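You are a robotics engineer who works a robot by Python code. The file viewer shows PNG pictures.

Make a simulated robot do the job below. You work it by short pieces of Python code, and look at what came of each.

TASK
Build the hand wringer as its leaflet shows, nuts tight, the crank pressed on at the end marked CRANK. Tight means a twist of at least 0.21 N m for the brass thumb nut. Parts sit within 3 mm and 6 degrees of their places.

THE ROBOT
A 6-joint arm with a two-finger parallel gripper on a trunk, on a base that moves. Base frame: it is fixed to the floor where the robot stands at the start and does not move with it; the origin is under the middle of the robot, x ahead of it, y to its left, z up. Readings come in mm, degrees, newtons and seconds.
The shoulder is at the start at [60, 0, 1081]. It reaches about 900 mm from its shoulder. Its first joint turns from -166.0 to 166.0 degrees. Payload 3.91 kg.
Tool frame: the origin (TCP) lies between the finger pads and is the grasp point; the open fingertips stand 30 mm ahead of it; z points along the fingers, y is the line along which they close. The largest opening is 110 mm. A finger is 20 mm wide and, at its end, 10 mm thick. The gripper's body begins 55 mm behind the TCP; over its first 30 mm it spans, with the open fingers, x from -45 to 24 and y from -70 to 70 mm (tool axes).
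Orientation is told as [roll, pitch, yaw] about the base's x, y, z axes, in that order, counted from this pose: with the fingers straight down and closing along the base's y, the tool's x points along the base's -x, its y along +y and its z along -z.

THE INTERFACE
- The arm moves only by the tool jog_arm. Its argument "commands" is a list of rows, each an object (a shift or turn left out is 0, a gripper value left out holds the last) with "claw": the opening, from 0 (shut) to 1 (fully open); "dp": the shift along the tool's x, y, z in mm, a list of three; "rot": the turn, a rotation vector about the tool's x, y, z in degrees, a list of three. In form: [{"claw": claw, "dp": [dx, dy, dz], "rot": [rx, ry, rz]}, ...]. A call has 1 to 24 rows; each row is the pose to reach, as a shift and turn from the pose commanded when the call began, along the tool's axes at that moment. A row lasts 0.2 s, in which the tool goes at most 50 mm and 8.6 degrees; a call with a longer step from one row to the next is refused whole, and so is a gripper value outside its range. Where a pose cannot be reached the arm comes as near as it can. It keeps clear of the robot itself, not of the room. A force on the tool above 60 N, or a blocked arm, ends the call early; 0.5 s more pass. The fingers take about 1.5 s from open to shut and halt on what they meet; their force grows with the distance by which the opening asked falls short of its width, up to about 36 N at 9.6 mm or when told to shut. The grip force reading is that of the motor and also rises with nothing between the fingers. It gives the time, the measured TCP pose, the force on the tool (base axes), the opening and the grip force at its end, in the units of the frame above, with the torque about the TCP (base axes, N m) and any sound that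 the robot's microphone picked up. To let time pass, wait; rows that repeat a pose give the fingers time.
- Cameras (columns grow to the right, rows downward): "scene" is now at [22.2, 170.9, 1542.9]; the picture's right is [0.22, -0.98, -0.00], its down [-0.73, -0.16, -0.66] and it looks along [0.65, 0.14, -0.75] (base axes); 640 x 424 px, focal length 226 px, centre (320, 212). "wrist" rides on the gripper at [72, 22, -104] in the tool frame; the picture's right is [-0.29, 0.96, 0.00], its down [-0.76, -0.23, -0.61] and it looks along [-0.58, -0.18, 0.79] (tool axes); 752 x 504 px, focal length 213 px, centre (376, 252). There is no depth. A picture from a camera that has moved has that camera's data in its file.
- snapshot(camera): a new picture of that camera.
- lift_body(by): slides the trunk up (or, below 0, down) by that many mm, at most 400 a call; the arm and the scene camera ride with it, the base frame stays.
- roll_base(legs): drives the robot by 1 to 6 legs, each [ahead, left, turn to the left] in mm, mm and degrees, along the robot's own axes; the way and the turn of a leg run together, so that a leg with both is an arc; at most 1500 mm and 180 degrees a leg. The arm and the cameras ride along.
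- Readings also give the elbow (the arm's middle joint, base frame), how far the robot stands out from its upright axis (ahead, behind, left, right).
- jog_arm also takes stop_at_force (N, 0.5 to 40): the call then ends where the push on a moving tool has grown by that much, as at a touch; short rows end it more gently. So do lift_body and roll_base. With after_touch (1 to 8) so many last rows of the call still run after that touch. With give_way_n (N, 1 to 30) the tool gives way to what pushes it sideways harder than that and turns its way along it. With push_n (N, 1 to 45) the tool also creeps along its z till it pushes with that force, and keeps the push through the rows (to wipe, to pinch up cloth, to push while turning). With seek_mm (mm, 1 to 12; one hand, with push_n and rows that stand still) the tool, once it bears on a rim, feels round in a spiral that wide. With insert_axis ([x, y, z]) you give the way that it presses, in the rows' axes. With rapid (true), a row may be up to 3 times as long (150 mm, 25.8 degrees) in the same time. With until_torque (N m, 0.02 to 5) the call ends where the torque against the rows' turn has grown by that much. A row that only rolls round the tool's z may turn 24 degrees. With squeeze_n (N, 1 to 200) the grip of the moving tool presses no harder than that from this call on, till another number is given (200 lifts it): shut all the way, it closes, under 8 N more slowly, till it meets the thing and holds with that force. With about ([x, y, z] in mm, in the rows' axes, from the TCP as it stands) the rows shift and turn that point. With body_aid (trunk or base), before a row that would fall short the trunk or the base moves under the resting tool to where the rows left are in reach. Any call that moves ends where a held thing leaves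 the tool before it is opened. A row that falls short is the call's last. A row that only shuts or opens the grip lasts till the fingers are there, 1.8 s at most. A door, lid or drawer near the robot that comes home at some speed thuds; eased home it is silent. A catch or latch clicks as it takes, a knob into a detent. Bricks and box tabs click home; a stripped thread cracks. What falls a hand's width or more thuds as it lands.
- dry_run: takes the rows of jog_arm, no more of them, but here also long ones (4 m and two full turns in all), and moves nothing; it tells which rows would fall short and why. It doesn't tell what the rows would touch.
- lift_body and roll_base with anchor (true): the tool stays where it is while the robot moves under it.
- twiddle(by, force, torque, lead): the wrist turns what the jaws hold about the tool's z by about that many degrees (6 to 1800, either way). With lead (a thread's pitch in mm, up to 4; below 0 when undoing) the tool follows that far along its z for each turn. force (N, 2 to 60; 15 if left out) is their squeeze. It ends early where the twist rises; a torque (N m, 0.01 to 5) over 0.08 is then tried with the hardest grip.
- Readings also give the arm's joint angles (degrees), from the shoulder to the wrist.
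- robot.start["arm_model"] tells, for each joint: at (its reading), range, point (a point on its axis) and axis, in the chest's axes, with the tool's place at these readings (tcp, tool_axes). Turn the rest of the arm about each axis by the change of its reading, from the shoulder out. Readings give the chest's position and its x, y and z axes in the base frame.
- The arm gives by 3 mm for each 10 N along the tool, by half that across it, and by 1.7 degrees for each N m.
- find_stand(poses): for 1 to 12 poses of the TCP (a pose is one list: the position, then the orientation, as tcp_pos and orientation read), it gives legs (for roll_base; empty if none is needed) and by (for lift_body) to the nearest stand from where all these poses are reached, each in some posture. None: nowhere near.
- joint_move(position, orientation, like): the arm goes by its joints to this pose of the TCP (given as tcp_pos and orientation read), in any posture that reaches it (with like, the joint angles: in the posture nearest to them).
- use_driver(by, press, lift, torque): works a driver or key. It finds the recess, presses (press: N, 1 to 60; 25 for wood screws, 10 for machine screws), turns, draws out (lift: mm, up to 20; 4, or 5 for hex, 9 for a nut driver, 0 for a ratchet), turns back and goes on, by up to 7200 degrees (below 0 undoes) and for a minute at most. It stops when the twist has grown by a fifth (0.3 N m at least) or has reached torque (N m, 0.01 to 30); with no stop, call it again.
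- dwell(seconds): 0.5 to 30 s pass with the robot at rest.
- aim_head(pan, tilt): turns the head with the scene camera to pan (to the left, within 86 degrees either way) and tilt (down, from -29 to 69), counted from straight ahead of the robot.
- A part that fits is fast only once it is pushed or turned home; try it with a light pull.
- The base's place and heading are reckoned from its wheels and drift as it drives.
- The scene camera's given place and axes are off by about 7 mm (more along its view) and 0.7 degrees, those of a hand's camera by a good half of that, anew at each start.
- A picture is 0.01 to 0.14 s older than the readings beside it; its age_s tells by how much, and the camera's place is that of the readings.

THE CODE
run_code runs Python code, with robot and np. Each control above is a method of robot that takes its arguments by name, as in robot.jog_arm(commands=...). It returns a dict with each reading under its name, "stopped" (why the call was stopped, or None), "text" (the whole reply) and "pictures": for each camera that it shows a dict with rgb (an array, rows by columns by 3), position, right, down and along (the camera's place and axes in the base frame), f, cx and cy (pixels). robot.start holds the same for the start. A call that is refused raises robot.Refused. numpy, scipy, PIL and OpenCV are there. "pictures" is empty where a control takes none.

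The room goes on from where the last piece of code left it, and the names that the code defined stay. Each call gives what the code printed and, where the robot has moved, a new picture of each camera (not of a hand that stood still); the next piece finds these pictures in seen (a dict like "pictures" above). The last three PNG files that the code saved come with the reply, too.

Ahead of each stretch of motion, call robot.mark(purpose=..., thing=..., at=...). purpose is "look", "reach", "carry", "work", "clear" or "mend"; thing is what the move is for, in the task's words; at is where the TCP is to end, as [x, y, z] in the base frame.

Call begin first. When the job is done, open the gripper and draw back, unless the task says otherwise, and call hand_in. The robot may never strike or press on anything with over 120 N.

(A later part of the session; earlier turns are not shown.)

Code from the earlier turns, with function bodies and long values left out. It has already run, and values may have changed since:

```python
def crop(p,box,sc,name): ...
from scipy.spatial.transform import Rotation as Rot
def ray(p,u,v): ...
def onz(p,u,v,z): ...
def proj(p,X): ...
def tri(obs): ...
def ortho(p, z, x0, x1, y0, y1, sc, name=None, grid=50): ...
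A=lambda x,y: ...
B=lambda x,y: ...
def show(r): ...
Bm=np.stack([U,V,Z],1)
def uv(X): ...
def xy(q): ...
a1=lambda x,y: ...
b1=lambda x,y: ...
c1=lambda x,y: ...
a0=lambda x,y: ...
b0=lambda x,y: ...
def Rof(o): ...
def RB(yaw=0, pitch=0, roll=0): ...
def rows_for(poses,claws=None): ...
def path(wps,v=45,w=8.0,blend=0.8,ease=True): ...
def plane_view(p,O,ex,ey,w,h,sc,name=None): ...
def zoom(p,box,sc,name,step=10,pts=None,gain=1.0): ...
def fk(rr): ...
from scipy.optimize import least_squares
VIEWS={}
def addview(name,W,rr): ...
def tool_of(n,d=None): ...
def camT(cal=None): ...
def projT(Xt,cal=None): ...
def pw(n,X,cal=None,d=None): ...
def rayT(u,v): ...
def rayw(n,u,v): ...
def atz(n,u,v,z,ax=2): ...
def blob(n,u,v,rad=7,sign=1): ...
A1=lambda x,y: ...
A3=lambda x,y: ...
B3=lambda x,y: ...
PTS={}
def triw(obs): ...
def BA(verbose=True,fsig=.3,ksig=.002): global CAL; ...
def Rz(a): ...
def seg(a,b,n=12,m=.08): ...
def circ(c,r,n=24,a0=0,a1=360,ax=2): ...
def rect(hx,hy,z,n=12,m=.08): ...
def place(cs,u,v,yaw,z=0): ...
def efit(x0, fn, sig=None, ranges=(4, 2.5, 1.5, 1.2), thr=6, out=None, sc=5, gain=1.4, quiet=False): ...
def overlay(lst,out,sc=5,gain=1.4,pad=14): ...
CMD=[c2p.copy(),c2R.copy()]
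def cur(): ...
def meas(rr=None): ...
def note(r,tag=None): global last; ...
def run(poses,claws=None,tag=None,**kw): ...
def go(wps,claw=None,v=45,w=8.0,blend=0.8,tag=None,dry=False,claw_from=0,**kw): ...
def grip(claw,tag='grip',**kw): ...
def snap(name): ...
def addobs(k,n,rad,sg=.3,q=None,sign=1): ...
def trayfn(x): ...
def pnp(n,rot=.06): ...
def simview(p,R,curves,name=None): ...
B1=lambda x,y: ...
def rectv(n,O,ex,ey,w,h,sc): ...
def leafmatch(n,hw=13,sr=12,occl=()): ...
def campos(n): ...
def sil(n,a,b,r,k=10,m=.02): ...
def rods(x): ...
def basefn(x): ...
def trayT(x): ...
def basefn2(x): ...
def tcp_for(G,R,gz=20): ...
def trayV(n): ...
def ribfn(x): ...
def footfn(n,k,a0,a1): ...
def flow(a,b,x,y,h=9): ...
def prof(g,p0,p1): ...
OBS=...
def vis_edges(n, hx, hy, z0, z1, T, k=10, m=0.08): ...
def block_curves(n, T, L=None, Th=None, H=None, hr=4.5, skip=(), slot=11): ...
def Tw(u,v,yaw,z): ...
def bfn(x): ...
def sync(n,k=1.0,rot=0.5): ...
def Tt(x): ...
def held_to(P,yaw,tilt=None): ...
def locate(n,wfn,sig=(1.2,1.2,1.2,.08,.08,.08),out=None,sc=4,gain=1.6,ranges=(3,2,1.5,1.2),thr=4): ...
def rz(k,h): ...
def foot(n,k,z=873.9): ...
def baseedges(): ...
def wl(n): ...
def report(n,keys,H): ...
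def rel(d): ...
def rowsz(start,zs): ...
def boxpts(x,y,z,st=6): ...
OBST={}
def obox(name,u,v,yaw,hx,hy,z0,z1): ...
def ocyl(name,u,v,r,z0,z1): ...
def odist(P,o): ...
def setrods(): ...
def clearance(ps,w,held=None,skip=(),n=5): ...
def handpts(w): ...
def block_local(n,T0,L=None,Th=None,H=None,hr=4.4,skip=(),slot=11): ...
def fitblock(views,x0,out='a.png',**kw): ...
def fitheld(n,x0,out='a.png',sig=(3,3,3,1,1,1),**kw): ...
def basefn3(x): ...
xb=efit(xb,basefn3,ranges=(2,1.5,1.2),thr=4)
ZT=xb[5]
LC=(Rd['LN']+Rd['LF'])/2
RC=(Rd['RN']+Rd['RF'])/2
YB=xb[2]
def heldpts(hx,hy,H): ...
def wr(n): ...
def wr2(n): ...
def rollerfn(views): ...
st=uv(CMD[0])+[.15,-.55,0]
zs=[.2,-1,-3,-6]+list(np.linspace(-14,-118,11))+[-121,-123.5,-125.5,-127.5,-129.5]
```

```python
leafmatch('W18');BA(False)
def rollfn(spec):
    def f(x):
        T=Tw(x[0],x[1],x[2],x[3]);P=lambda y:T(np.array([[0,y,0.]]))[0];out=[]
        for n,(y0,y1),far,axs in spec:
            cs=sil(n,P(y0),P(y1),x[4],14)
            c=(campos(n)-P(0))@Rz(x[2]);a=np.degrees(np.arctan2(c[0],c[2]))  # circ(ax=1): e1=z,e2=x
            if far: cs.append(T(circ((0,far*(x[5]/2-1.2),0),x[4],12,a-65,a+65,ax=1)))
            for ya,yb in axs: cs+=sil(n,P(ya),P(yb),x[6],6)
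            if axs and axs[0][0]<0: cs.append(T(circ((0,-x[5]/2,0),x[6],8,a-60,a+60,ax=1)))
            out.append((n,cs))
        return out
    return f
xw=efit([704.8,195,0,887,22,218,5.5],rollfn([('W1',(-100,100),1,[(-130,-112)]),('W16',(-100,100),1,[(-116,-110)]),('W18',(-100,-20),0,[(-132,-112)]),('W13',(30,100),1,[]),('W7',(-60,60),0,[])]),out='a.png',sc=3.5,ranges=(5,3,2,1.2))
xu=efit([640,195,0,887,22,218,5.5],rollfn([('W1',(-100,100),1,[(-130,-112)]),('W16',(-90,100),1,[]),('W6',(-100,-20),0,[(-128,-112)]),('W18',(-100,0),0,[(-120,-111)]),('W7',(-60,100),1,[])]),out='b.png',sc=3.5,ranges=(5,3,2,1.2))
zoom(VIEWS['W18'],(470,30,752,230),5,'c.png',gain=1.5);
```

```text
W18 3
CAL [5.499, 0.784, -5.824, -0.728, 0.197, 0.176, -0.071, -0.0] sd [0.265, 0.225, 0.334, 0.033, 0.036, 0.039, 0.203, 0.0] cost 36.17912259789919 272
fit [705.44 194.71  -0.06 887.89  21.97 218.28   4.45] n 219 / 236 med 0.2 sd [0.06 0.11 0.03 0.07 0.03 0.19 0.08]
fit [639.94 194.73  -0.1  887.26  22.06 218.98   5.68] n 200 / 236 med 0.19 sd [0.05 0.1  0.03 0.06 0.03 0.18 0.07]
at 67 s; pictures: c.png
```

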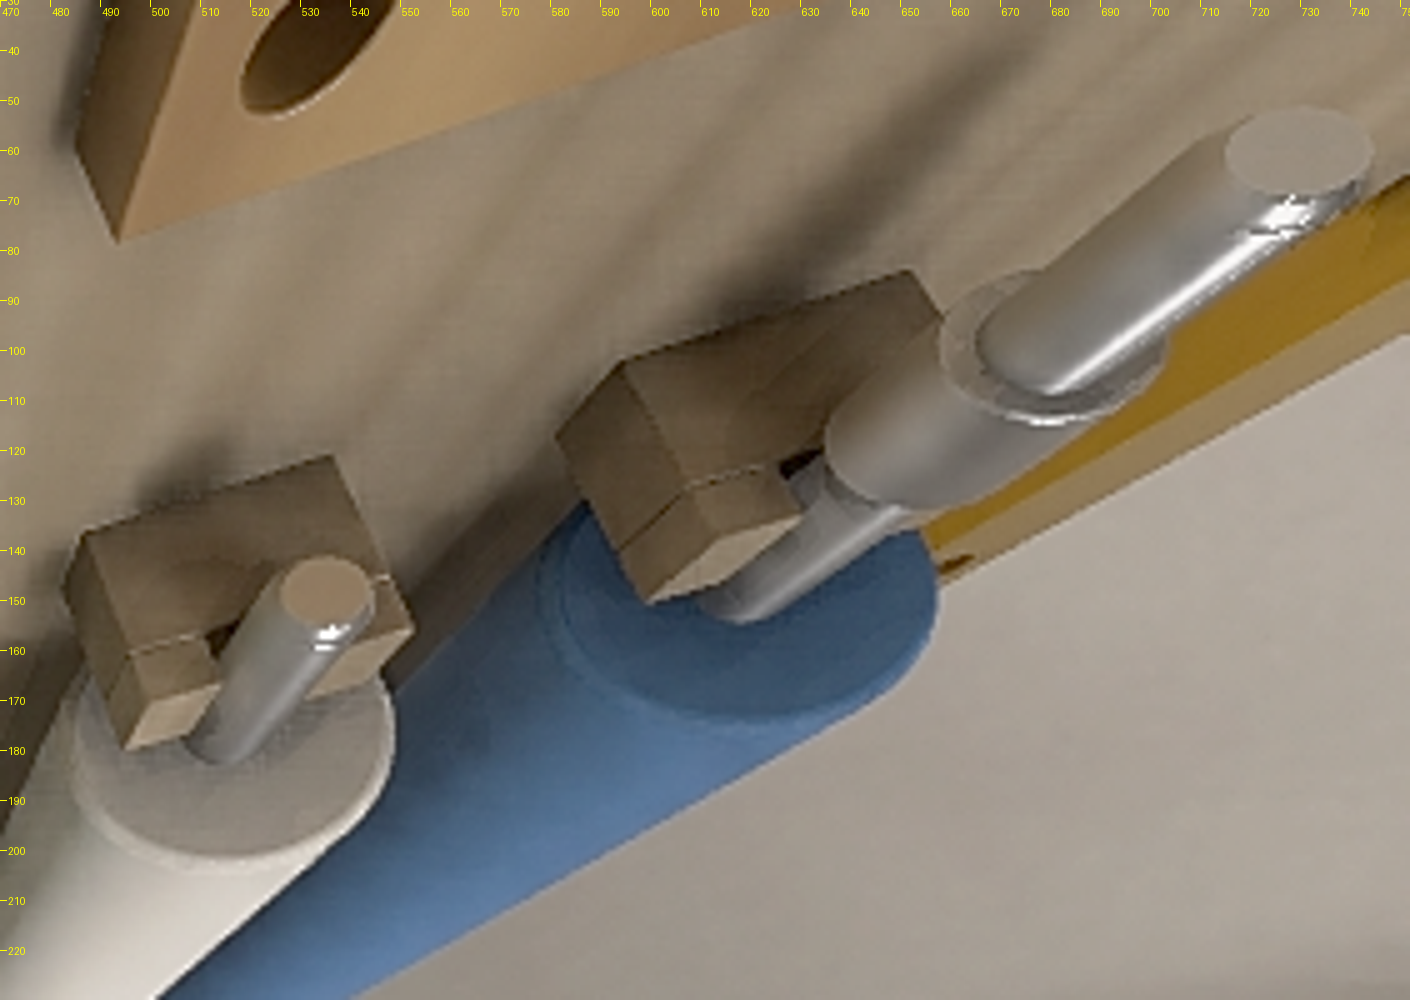

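```python
del OBST['rollers']
obox('white',705.4,194.7,0,22,137,860,910);obox('blue',640,175,0,22,160,860,910);obox('lowR',810.5,67.2,0,38,10,870,919.5)
p0=uv(CMD[0]);back=p0-55*uv(CMD[1][:,2])
wp=[(back,None),([715,30,1000],RB(90,-25)),([705.4,194.7,1000],RB(90)),([705.4,194.7,962],RB(90))]
clearance(path(wp,[25,42,42,25]),94,n=6);assert go(wp,dry=True)
robot.mark(purpose='clear',thing='second lower bearing block',at=list(xy(back)))
r=grip(.85,'open')
robot.mark(purpose='reach',thing='white roller',at=list(xy([705.4,194.7,910])))
r=go(wp,v=[25,42,42,25],claw=.52,claw_from=6,tag='pre white');snap('W19');leafmatch('W19');print(pnp('W19'))
zoom(VIEWS['W19'],(100,0,560,330),3,'a.png',20,gain=1.3);
```

```text
clear [('rodRN', (-3.3, 0.48)), ('lowR', (8.8, 0.0)), ('base', (12.2, 0.0)), ('rodRF', (13.1, 0.15)), ('blue', (22.0, 0.97)), ('white', (22.4, 0.0))]
10 every row is in reach
open t=67.3 uvz=[811.29  56.34 922.57] rpy=[ -0.05 -39.99  89.59] err=[ 0.98  0.83 -0.26] F=[-0.72 -1.01 -0.2 ] T=[ 0.01 -0.02  0.03] open=93.6 gf=0.1 stop=None
    ['mean force: [0.19, 0.01, 0.29]']
pre white t=70.5 uvz=[702.68 195.19 961.98] rpy=[-0.21  0.12 90.15] err=[-2.72  0.49 -0.02] F=[ 0.7   0.15 -1.2 ] T=[-0.    0.02 -0.03] open=56.5 gf=0.1 stop=None
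W19 4
[ 0.54  0.29  0.24  0.   -0.   -0.  ]
at 71 s; pictures: scene, wrist, a.png
```

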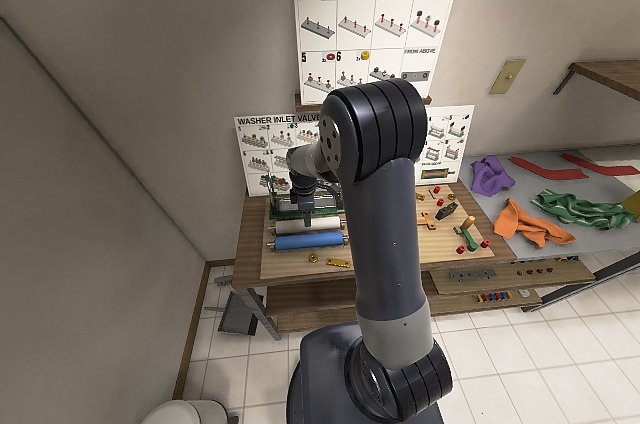

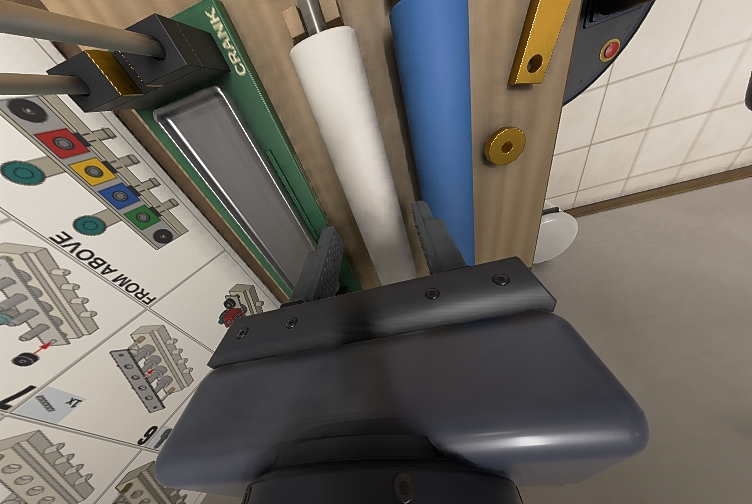

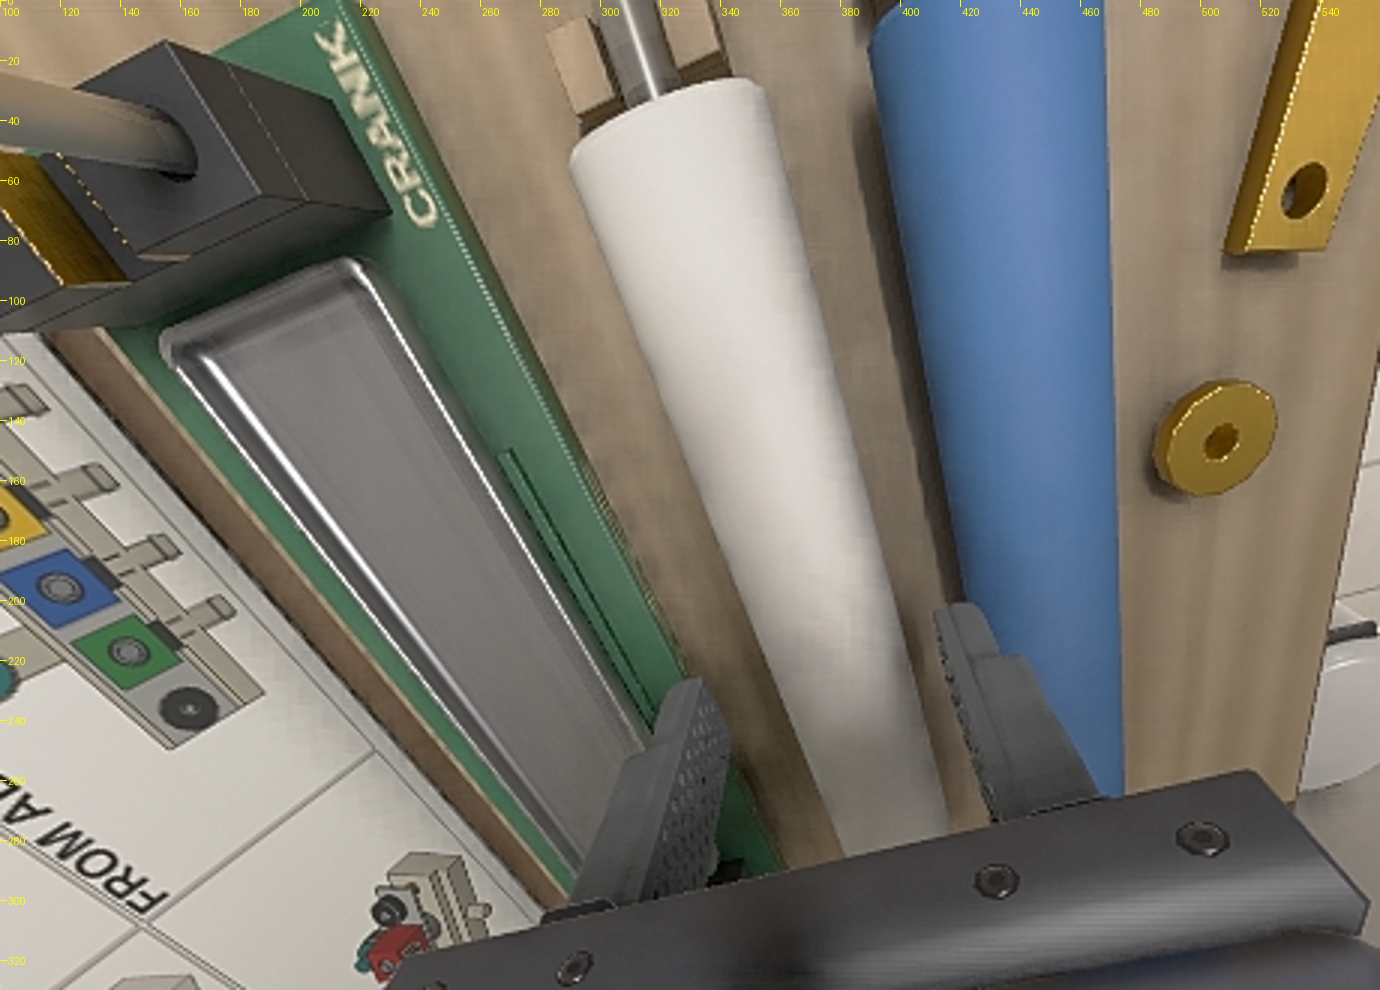

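```python
OBS+=[('nut1','W19',507.2,147,.3),('pl1L','W19',534.7,63.3,.3),('lgreen','W19',143,217,.3)]
VIEWS['W19']['d']=pnp('W19');print(tool_of('W19')[0])
def f(x):
    xx=xb.copy();xx[:3]=x;Rd_=rods(xx);z=lambda k,h:Rd_[k]+[0,0,h];e=place(rect(xb[6]/2,xb[7]/2,0,40,.04),x[0],x[1],x[2],xb[4])
    return [('W19',sil('W19',z('RN',925),z('RN',975),3.95,12)+sil('W19',z('RF',925),z('RF',955),3.95,8)+[e[2][8:26:2]])]
efit(xb[:3],f,sig=[5,5,1],out='b.png',sc=4);print(xb[:3])
print('slot',[atz('W19',100+x/3,y/3,919.3) for x,y in [(137,257),(62,285),(60,153),(0,205)]])
xw=efit(xw,rollfn([('W19',(-100,60),-1,[]),('W1',(-100,100),1,[(-130,-112)]),('W16',(-100,100),1,[]),('W13',(30,100),1,[])]),out='a.png',sc=3.5,ranges=(3,2,1.2))
```

```text
[703.41 195.48 962.24]
fit [810.68 189.24  -0.29] n 40 / 49 med 0.18 sd [0.16 0.06 0.06]
[810.9  189.09  -0.17]
slot [array([802.54,  77.88, 919.3 ]), array([820.02,  76.96, 919.3 ]), array([802.28,  63.04, 919.3 ]), array([819.3 ,  65.04, 919.3 ])]
fit [705.25 194.02  -0.19 887.81  21.99 219.78   1.77] n 164 / 180 med 0.2 sd [0.05 0.08 0.04 0.07 0.03 0.18 0.16]
at 71 s; pictures: b.png
```

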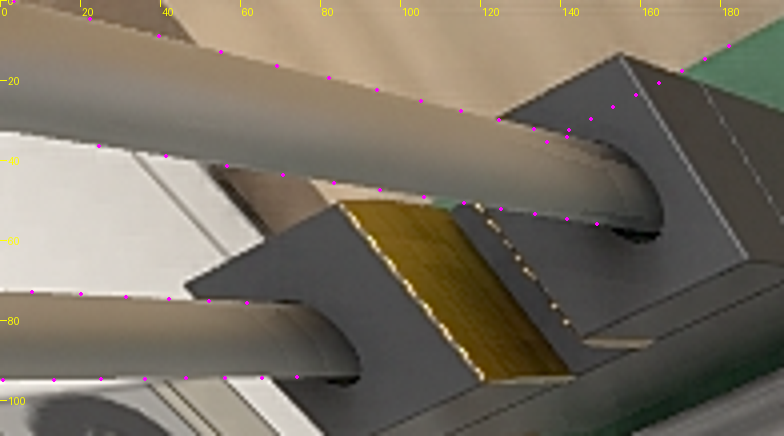

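```python
sync('W19',.85)
r=go([([705.3,194.3,945],RB(89.85)),([705.3,194.3,909.5],RB(89.85))],v=[15,20],blend=.6,tag='in white')
r=grip(0);snap('W20')
def heldroll(n,x0,out='a.png'):
    def f(x):
        # x: along (tool x), y, z, yaw, pitch
        Q=Rot.from_euler('zy',x[3:5],degrees=True).as_matrix();T=lambda c:c@Q.T+x[:3];P=lambda a:T(np.array([[a,0,0.]]))[0]
        cs=sil(n+'@T',P(22),P(105),22,14)+[T(circ((109.8-1.2,0,0),22,14,215,325,ax=0))]
        return [(n+'@T',cs)]
    return efit(x0,f,sig=[3,1,2,1,1],out=out,sc=4,ranges=(4,2.5,1.5,1.2))
xr=heldroll('W20',[0,0,22,0,0])
```

```text
in white t=72.0 uvz=[706.76 192.18 910.18] rpy=[-0.2   0.11 90.06] err=[ 1.46 -2.12  0.68] F=[ 0.21 -0.83 -0.7 ] T=[0.01 0.02 0.01] open=56.5 gf=0.1 stop=None
grip t=73.0 uvz=[705.46 193.65 908.75] rpy=[ 0.29  0.24 90.12] err=[ 0.16 -0.65 -0.75] F=[-2.2  -2.57 -1.1 ] T=[ 0.02  0.07 -0.03] open=43.7 gf=35.6 stop=None
    ['mean force: [-1.11, -1.66, -0.11]']
fit [-0.23 -0.21 22.29  0.11 -1.64] n 38 / 42 med 0.19 sd [0.09 0.15 0.61 0.11 0.45]
at 73 s; pictures: scene, wrist, a.png
```

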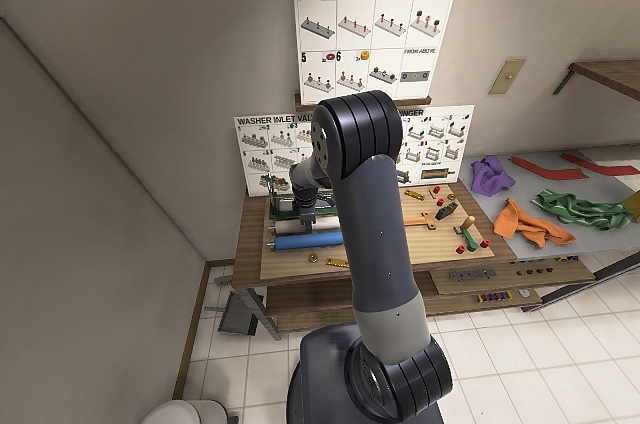

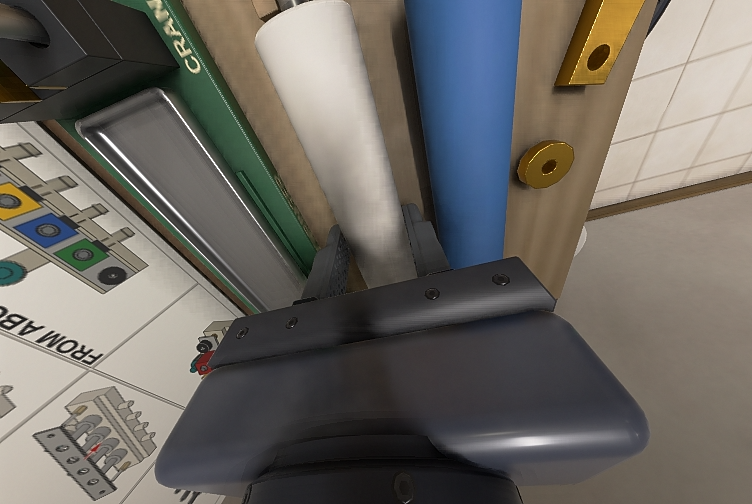

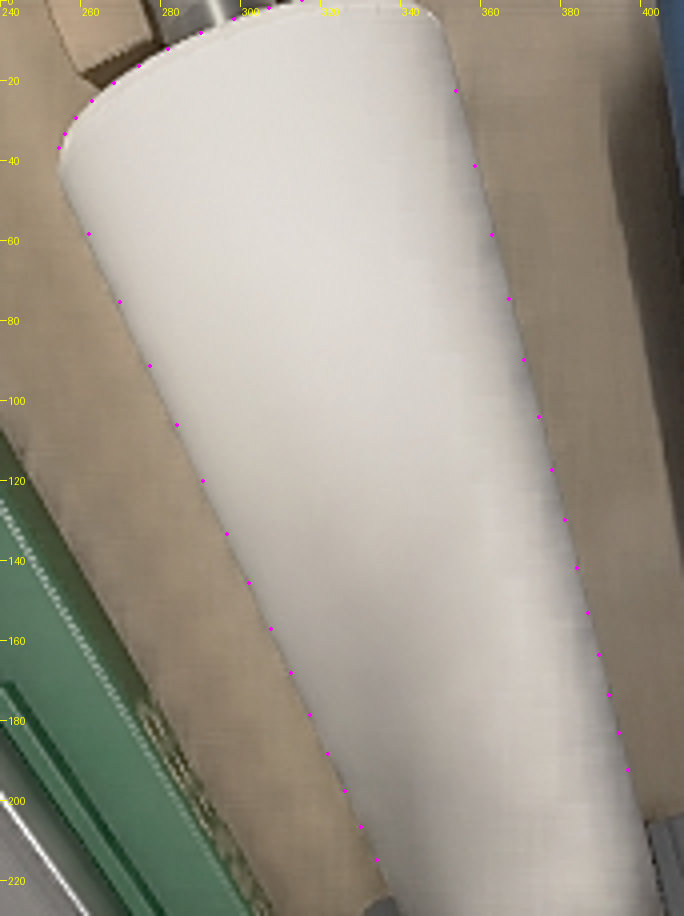

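```python
def rollpts(e0=-137,e1=137):
    return np.vstack([circ((x,0,22),22,16,ax=0) for x in np.linspace(-110,110,23)]+[circ((x,0,22),5 if x<134 or e1<140 else 8,8,ax=0) for x in np.r_[np.arange(e0,-110,3),np.arange(110,e1+1,3)]])
del OBST['white']
WC_=(LC+RC)/2;print(WC_)
CMD[0]=CMD[0]+xy([.6,-1.0,0])
Rr=RB(90+YB)
wp=[([705.5,194,960],Rr),([715,191,1080],Rr),([WC_[0],WC_[1]-.2,1080],Rr),([WC_[0],WC_[1]-.2,1020],Rr),([WC_[0],WC_[1]-.2,968],Rr)]
v=[25,40,35,35,30]
assert clearance(path(wp,v),44,rollpts(),skip=('mat','blue'),n=6)>3;assert go(wp,dry=True)
robot.mark(purpose='carry',thing='white roller',at=list(xy([WC_[0],WC_[1],933])))
r=go(wp,v=v,tag='hover white');snap('W21');leafmatch('W21');print(pnp('W21'))
zoom(VIEWS['W21'],(140,0,480,260),4,'b.png',20,gain=1.5);
```

```text
[810.9  189.09   0.  ]
clear [('lowR', (4.8, 0.97)), ('lowL', (5.5, 0.97)), ('rodRN', (8.3, 0.75)), ('rodLN', (8.3, 0.64)), ('rodRF', (8.7, 0.97)), ('rodLF', (9.1, 0.97))]
11 every row is in reach
hover white t=76.1 uvz=[812.74 188.8  968.44] rpy=[ 0.21  0.33 90.18] err=[ 1.84 -0.09  0.44] F=[ 0.26 -0.43 -6.1 ] T=[-0.   -0.01  0.02] open=43.7 gf=36.1 stop=None
W21 8
[ 0.03  0.25 -0.23  0.02  0.01 -0.02]
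at 76 s; pictures: scene, wrist, b.png
```

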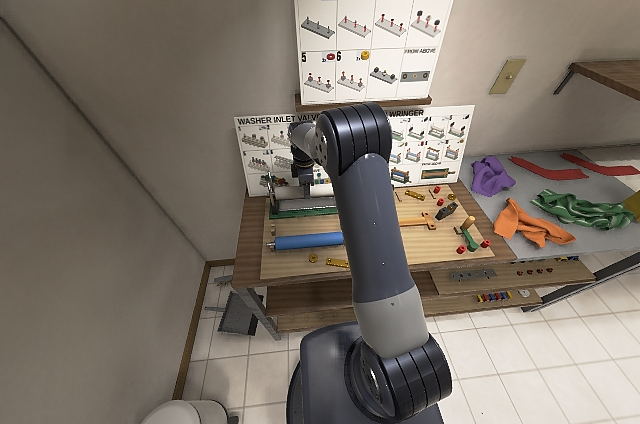

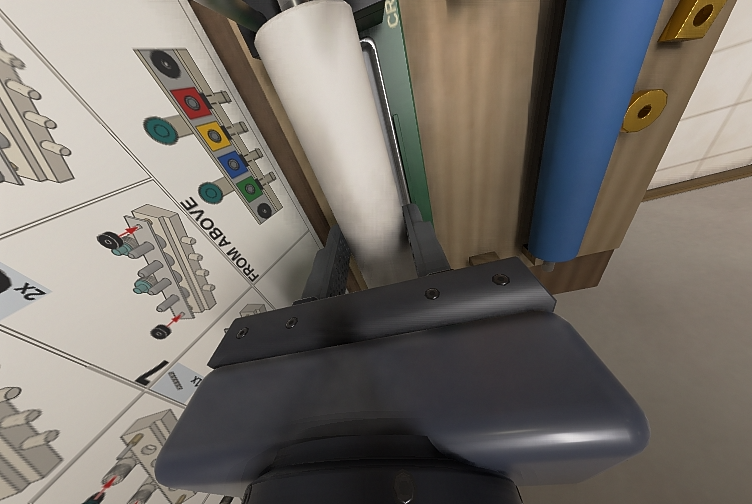

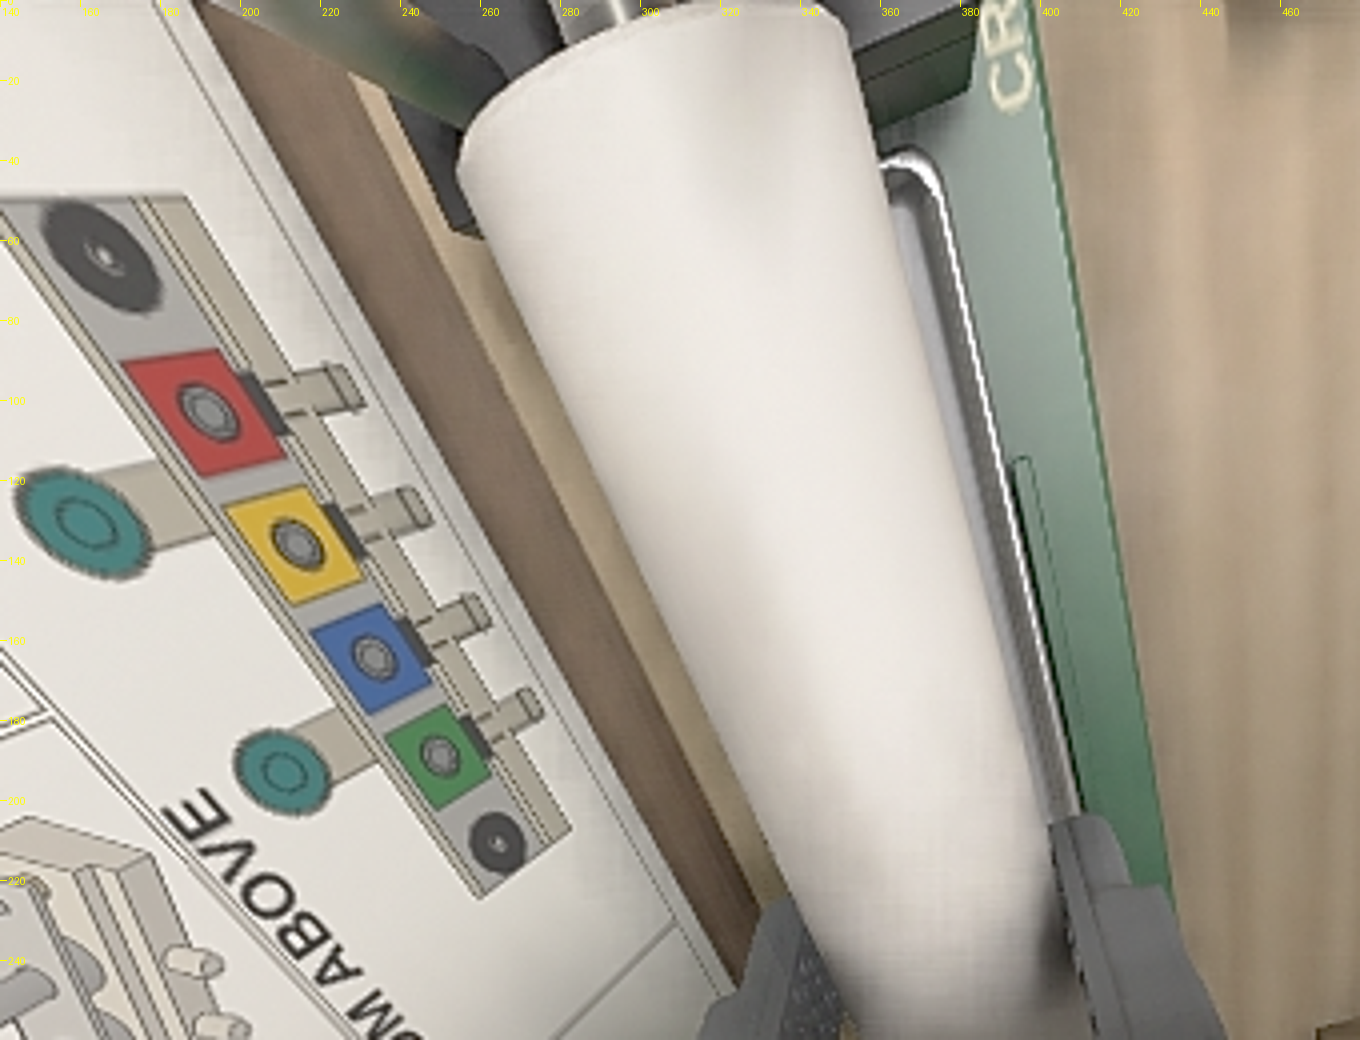

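```python
VIEWS['W21']['d']=pnp('W21');sync('W21',1,.8)
st=np.array([WC_[0]+.1,WC_[1]-.1,0])
r=run([(xy(st+[0,0,z]),Rr) for z in [966,961,955,950,945,941,938,935.5,933.5,931.5,929.5,927.5]],tag='seat white',stop_at_force=8)
```

```text
seat white t=79.0 uvz=[810.73 188.49 935.47] rpy=[-0.33  0.11 89.64] err=[-0.28 -0.51  7.97] F=[ 0.09 -0.04 -5.6 ] T=[-0.13 -0.02  0.01] open=43.7 gf=35.3 stop=stopped in row 12: the force on the tool changed by as much as was asked; the commanded pose now lies on the row's line, as far along as the tool got
    ["stopped in row 12: the force on the tool changed by as much as was asked; the commanded pose now lies on the row's line, as far along as the tool got"]
at 79 s; pictures: scene, wrist
```

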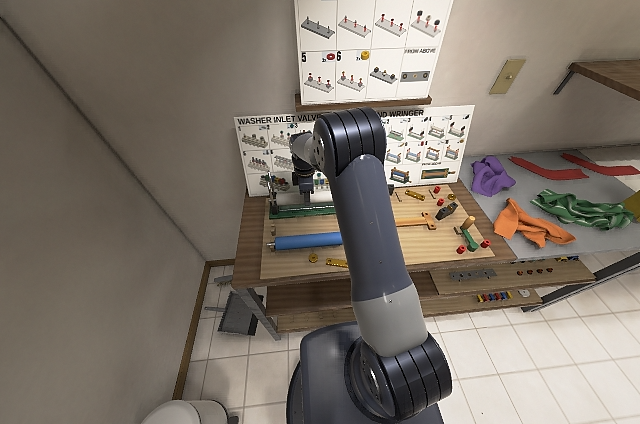

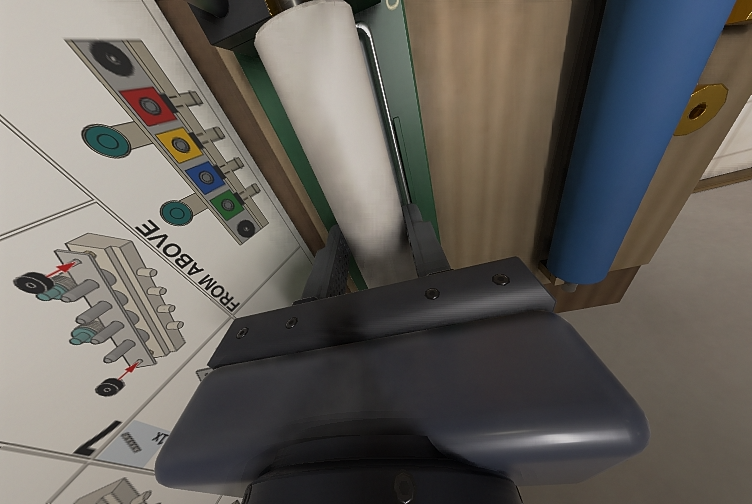

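```python
obox('white',810.9,189.1,0,22,110,860,935)
G3=(PTS['b3L']+PTS['b3R'])/2;dd=PTS['b3L']-PTS['b3R'];y3=-np.degrees(np.arctan2(dd[0],dd[1]));print(G3,y3)
p0=uv(CMD[0])
wp=[([p0[0],p0[1],1000],None),([815,170,1085],RB(82)),([835,0,1085],RB(35)),([G3[0],G3[1],1020],RB(y3)),([G3[0],G3[1],965],RB(y3))]
v=[28,42,45,42,28]
assert clearance(path(wp,v),60,skip=('mat',),n=4)>3;assert clearance(path(wp,v),96,skip=('mat',),n=4)>3;assert go(wp,dry=True)
robot.mark(purpose='clear',thing='white roller',at=list(xy([p0[0],p0[1],1000])))
r=grip(.54,'open');snap('W22')
robot.mark(purpose='reach',thing='first upper bearing block',at=list(xy([G3[0],G3[1],924.5])))
r=go(wp,v=v,claw=.87,claw_from=5,tag='pre b3');snap('W23');leafmatch('W23')
x3=fitblock(['W23'],[G3[0],G3[1],y3,905.7])
print(heldroll('W22',[0,0,22,0,0],out='b.png'))
```

```text
[ 848.85 -116.65  905.76] -6.92262794561358
clear [('white', (7.8, 0.0)), ('rodRN', (22.4, 0.0)), ('rodRF', (25.3, 0.42)), ('base', (26.5, 0.0))]
clear [('rodRN', (22.4, 0.0)), ('white', (25.8, 0.0)), ('base', (26.5, 0.0)), ('rodRF', (30.9, 0.0))]
18 every row is in reach
open t=79.7 uvz=[810.64 189.01 935.24] rpy=[-0.29 -0.36 89.62] err=[-0.09  0.52 -0.24] F=[-0.09  0.04  0.1 ] T=[-0.02  0.03 -0.02] open=59.1 gf=0.1 stop=None
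    ['mean force: [0.21, 0.04, -1.93]']
pre b3 t=84.5 uvz=[ 849.25 -116.9   960.71] rpy=[ 0.37  0.3  -6.85] err=[ 0.4  -0.25 -4.29] F=[ 0.28  0.43 -0.1 ] T=[0.02 0.03 0.03] open=95.3 gf=0.0 stop=None
W23 5
fit [ 848.96 -116.23   -6.99  905.41] n 106 / 106 med 0.16 sd [0.08 0.05 0.11 0.19]
fit [-0.04  0.22 21.29  0.1  -0.29] n 36 / 42 med 0.09 sd [0.08 0.13 0.49 0.1  0.38]
[-0.04  0.22 21.29  0.1  -0.29]
at 85 s; pictures: scene, wrist, a.png, b.png
```

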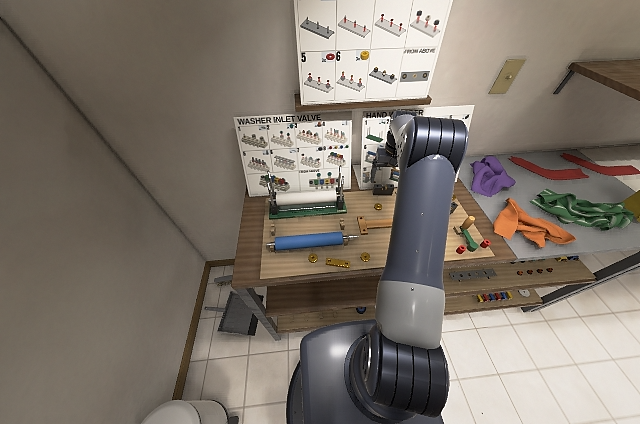

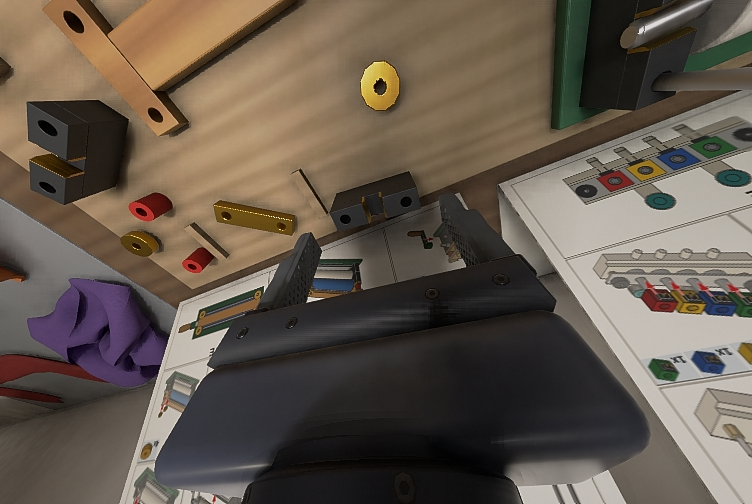

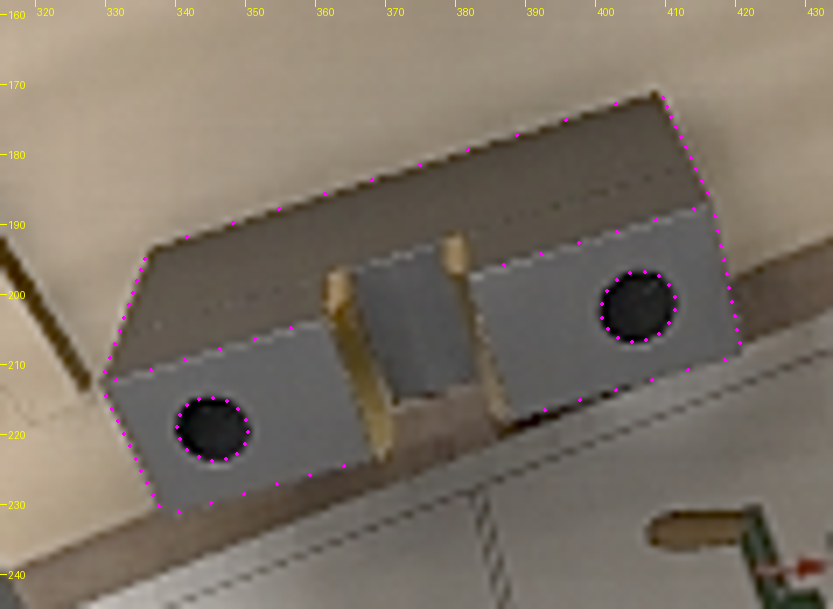

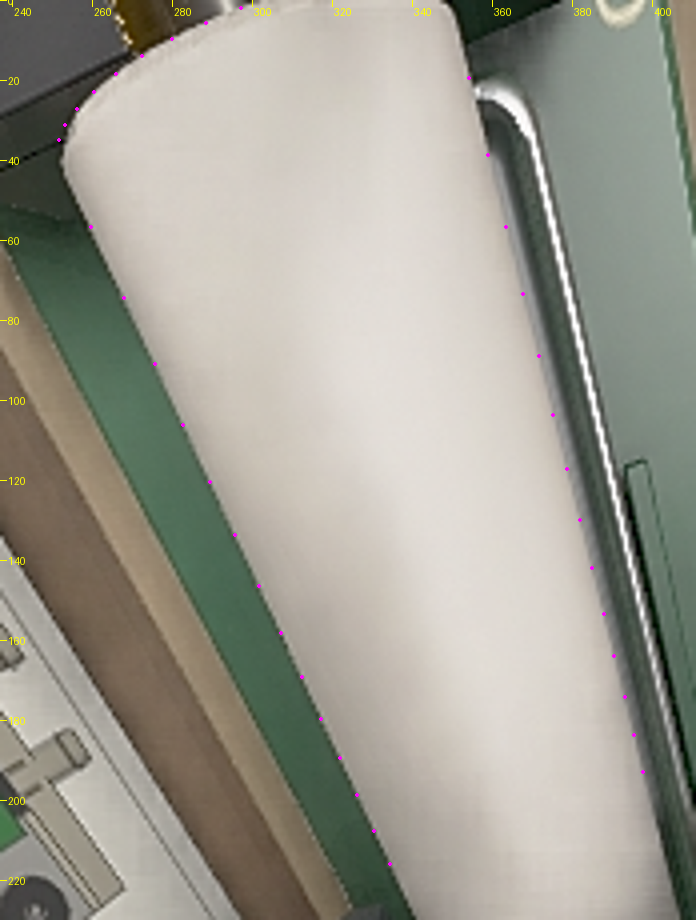

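```python
zoom(VIEWS['W23'],(540,0,752,150),6,'c.png',gain=1.6,pts=pw('W23',circ((810.6,52.3,912.8),4.3,12,ax=1)))
sync('W23',1,.8)
Rg=RB(x3[2])
r=go([([x3[0],x3[1],924.7],Rg)],v=20,blend=.6,tag='in b3')
r=grip(0);snap('W24')
RNOM=(Bm.T@Rg).T@Rz(x3[2])
xh=fitheld('W24',[0,0,19,0,0,0]);p,R=tool_of('W24');print((np.array([x3[0],x3[1],905.6])-p)@R,Rot.from_matrix(R.T@Rz(x3[2])@RNOM.T).as_rotvec(degrees=True))
```

```text
in b3 t=85.6 uvz=[ 848.36 -115.53  925.85] rpy=[-0.11 -0.06 -6.89] err=[-0.6   0.7   1.15] F=[0.33 0.3  0.6 ] T=[0.02 0.01 0.  ] open=95.3 gf=0.1 stop=None
grip t=86.8 uvz=[ 848.04 -115.7   926.23] rpy=[-0.1   0.08 -6.89] err=[-0.92  0.53  1.53] F=[-0.34  0.24  2.  ] T=[ 0.01 -0.01  0.01] open=75.6 gf=35.4 stop=None
    ['mean force: [0.05, -0.23, 1.25]']
fit [-1.06  0.19 20.4  -0.05 -0.17 -0.03] n 100 / 106 med 0.17 sd [0.11 0.07 0.18 0.2  0.15 0.14]
[-0.98 -0.21 20.66] [-0.1  -0.11  0.11]
at 87 s; pictures: scene, wrist, c.png, a.png
```

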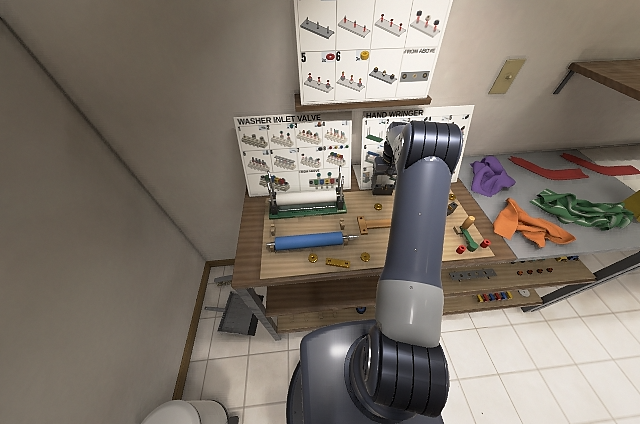

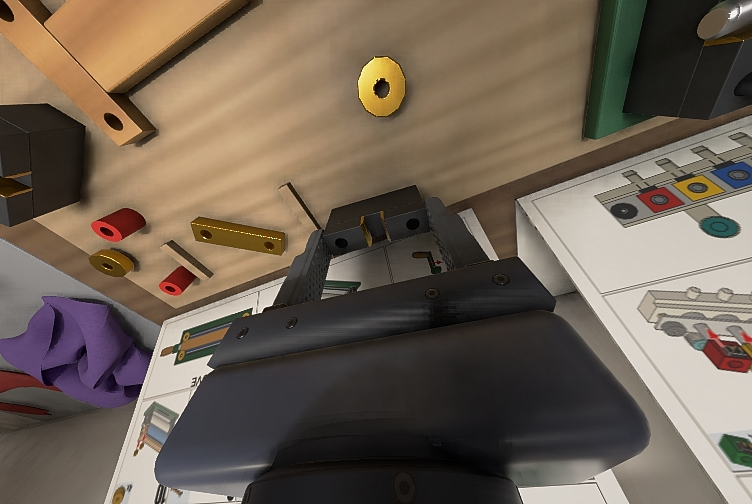

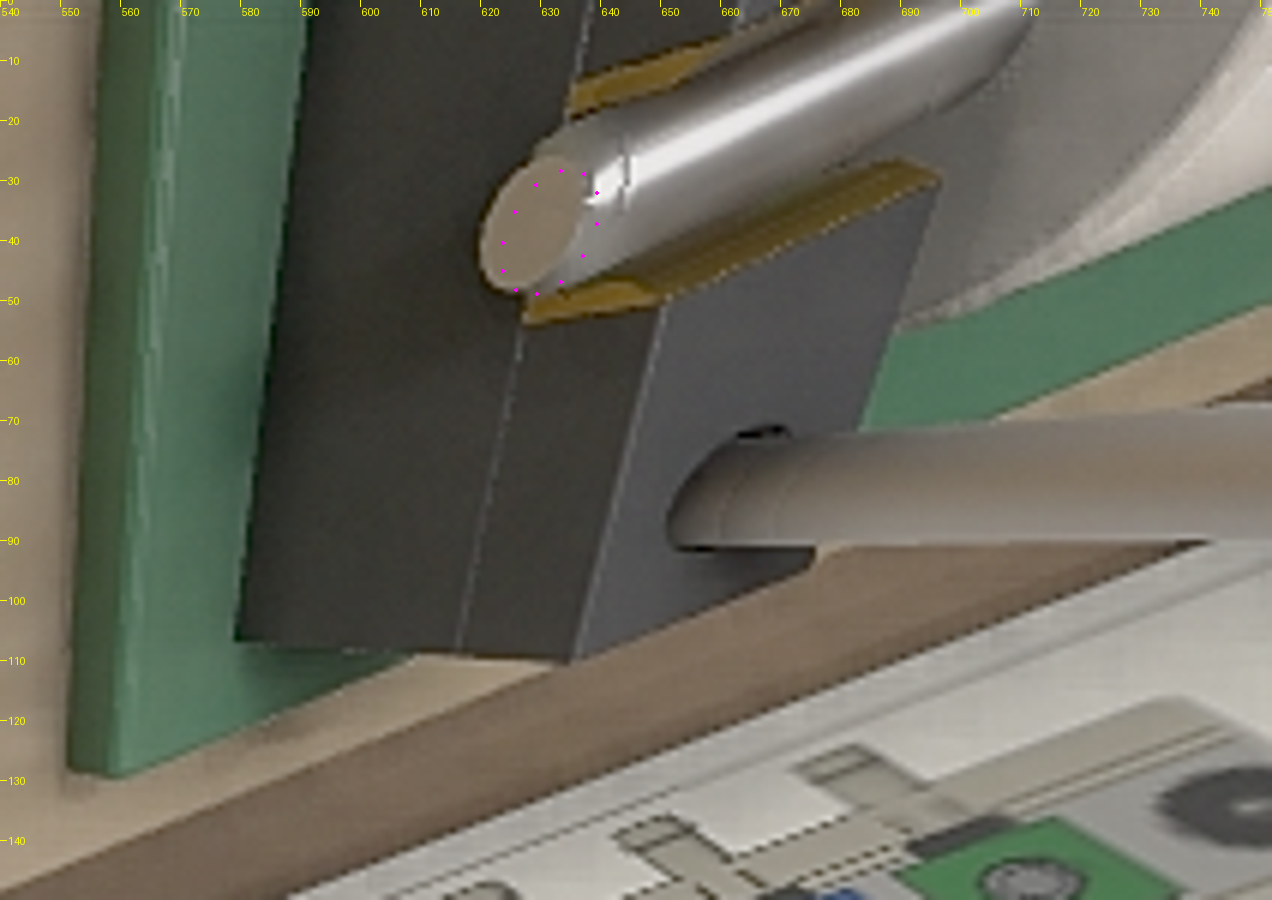

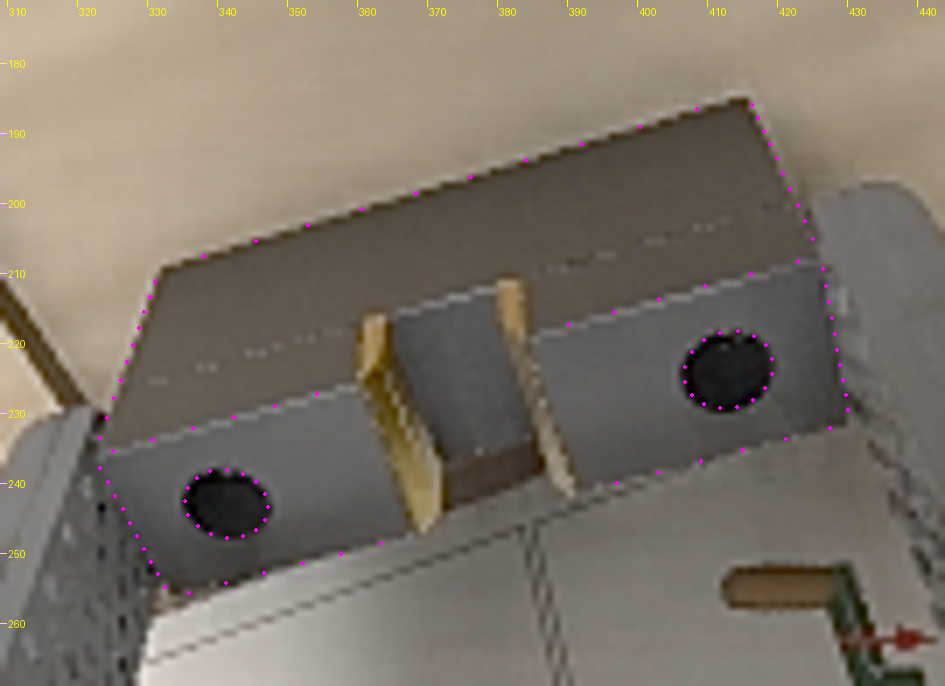

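```python
sync('W24',.8)
HP=np.array([-1.03,.1,20.5]);HR=Rot.from_rotvec([-.05,-.15,0],degrees=True).as_matrix()@RNOM
del OBST['b3']
wp=[held_to([x3[0],x3[1],970],x3[2]),held_to([825,-40,1105],20),held_to([811,270,1105],90+YB),held_to(LC+[0,0,ZT+44+22],90+YB),held_to(LC+[0,0,ZT+44+8],90+YB)]
v=[28,42,45,30,12]
assert clearance(path(wp,v),76,heldpts(10,38,44),skip=('mat',))>4;assert go(wp,dry=True)
robot.mark(purpose='carry',thing='first upper bearing block',at=list(xy(held_to(LC+[0,0,963.5],90+YB)[0])))
r=go(wp,v=v,tag='hover b3');snap('W25');leafmatch('W25');print(pnp('W25'))
zoom(VIEWS['W25'],(260,60,480,290),5,'b.png',20,gain=1.5);
```

```text
clear [('rodLN', (8.5, 0.98)), ('rodLF', (8.5, 0.98)), ('leaflet', (29.7, 0.0)), ('rodRF', (31.0, 0.56)), ('rodRN', (31.1, 0.52))]
17 every row is in reach
hover b3 t=91.7 uvz=[ 810.69  309.13 1102.36] rpy=[-0.11  0.25 89.94] err=[-0.65 -0.85 -0.63] F=[ 0.15  0.37 -0.6 ] T=[-0.01  0.03  0.  ] open=75.6 gf=36.0 stop=None
W25 9
[ 0.23  0.5   0.02  0.02 -0.   -0.01]
at 92 s; pictures: scene, wrist, b.png
```

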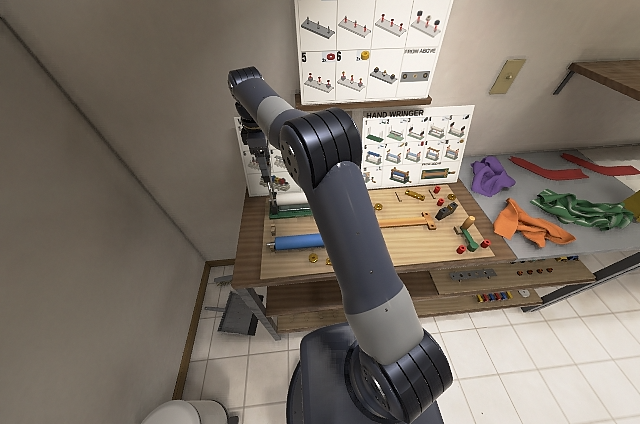

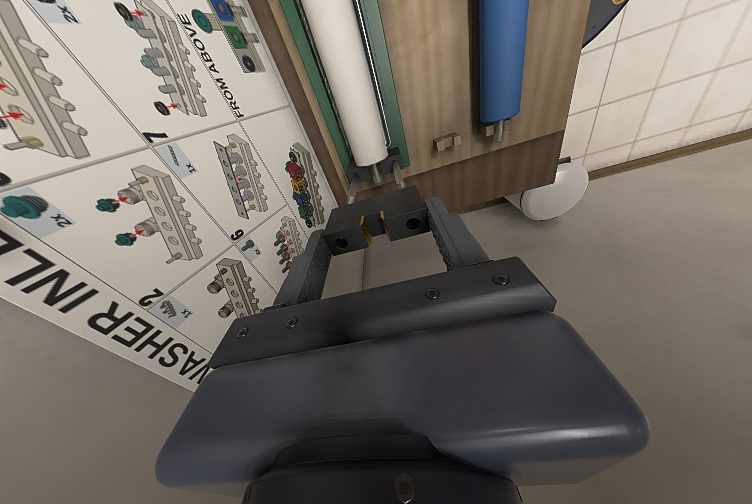

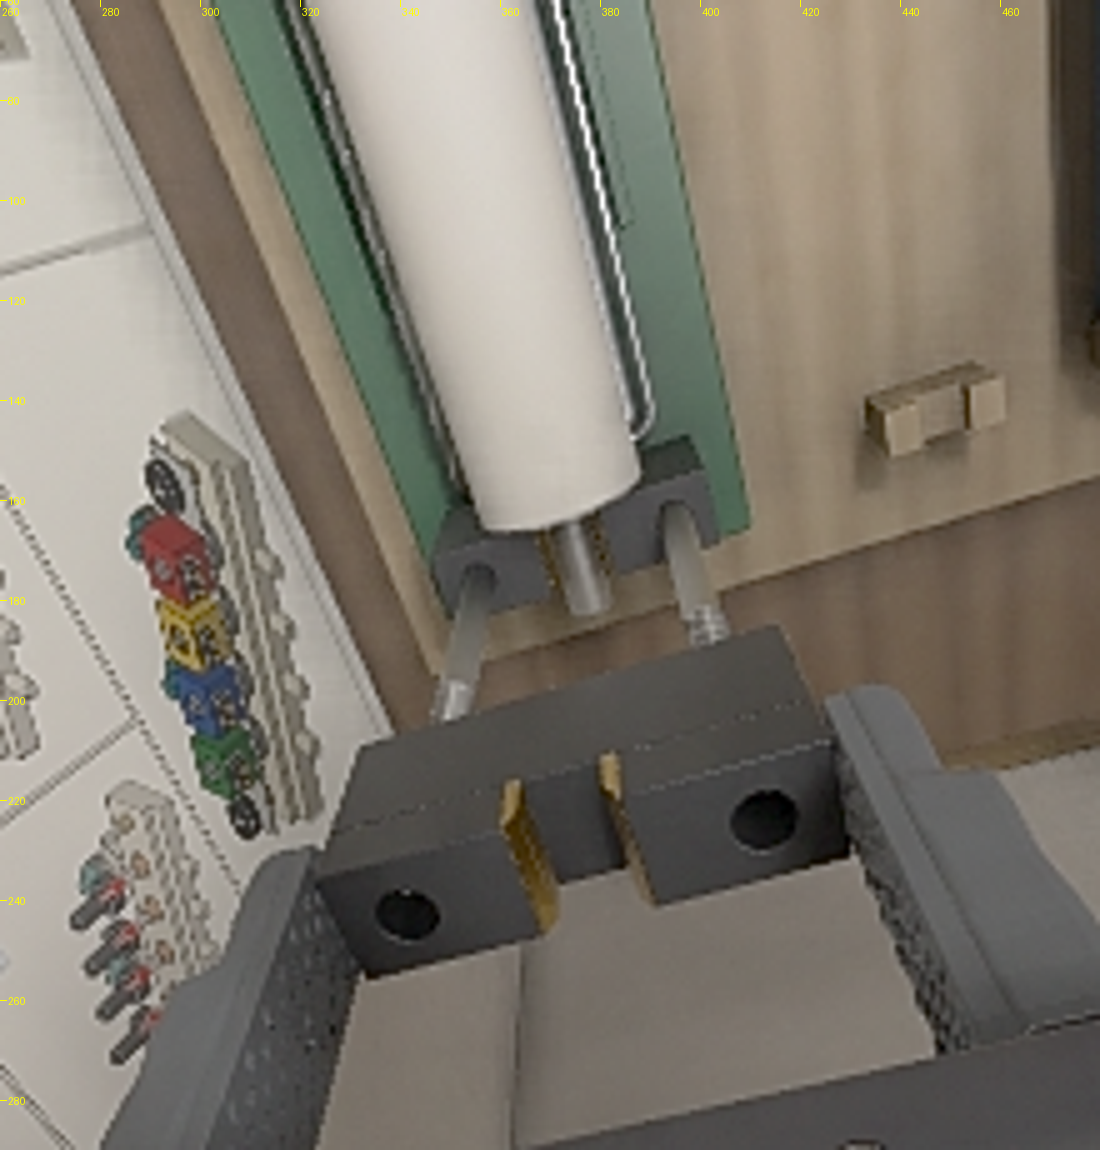

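```python
def pnp(n,rot=.06,tr=.6):
    ob=[o for o in OBS if o[1]==n]
    if not ob: return np.zeros(6)
    X=np.array([PTS[o[0]] for o in ob]);q=np.array([o[2:5] for o in ob])
    o=least_squares(lambda d:np.r_[((pw(n,X,None,d)-q[:,:2])/q[:,2:]).ravel(),d/[tr,tr,tr,rot,rot,rot]],np.zeros(6),loss='soft_l1',f_scale=1.5);return o.x
def locate(n,wfn,sig=(.4,.4,.4,.04,.04,.04),out=None,sc=5,gain=1.6,ranges=(2.5,1.5,1.2),thr=4):
    def fn(d):
        old=VIEWS[n]['d'];VIEWS[n]['d']=np.array(d);cs=wfn(n);p,R=tool_of(n);VIEWS[n]['d']=old
        return [(n+'@T',[(c-p)@R for c in cs])]
    d0=pnp(n);print('pnp',d0)
    d=efit(d0,fn,sig=sig,ranges=ranges,thr=thr,out=out,sc=sc,gain=gain);VIEWS[n]['d']=d;return d
def rodcurves(keys,z0,z1): return lambda n:sum([sil(n,rz(k,z0),rz(k,z1),3.93,10) for k in keys],[])
locate('W25',rodcurves(('LN','LF'),925,1003),out='b.png')
xh=fitheld('W25',[*HP,0,0,0])
e=report('W25',('LN','LF'),44)
```

```text
pnp [ 0.17  0.45  0.04  0.03 -0.    0.  ]
fit [ 0.15  0.18  0.04  0.03 -0.01  0.  ] n 39 / 40 med 0.16 sd [0.12 0.23 0.4  0.04 0.04 0.04]
fit [-1.39  0.15 20.73  0.09  0.17  0.21] n 103 / 106 med 0.19 sd [0.12 0.08 0.16 0.21 0.18 0.15]
hole - tip [array([-0.22, -1.  ,  6.85]), array([-0.22, -0.88,  6.94])] tilt [-0.1   0.11] tool [ 811.01  309.16 1101.89]
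at 92 s; pictures: b.png, a.png
```

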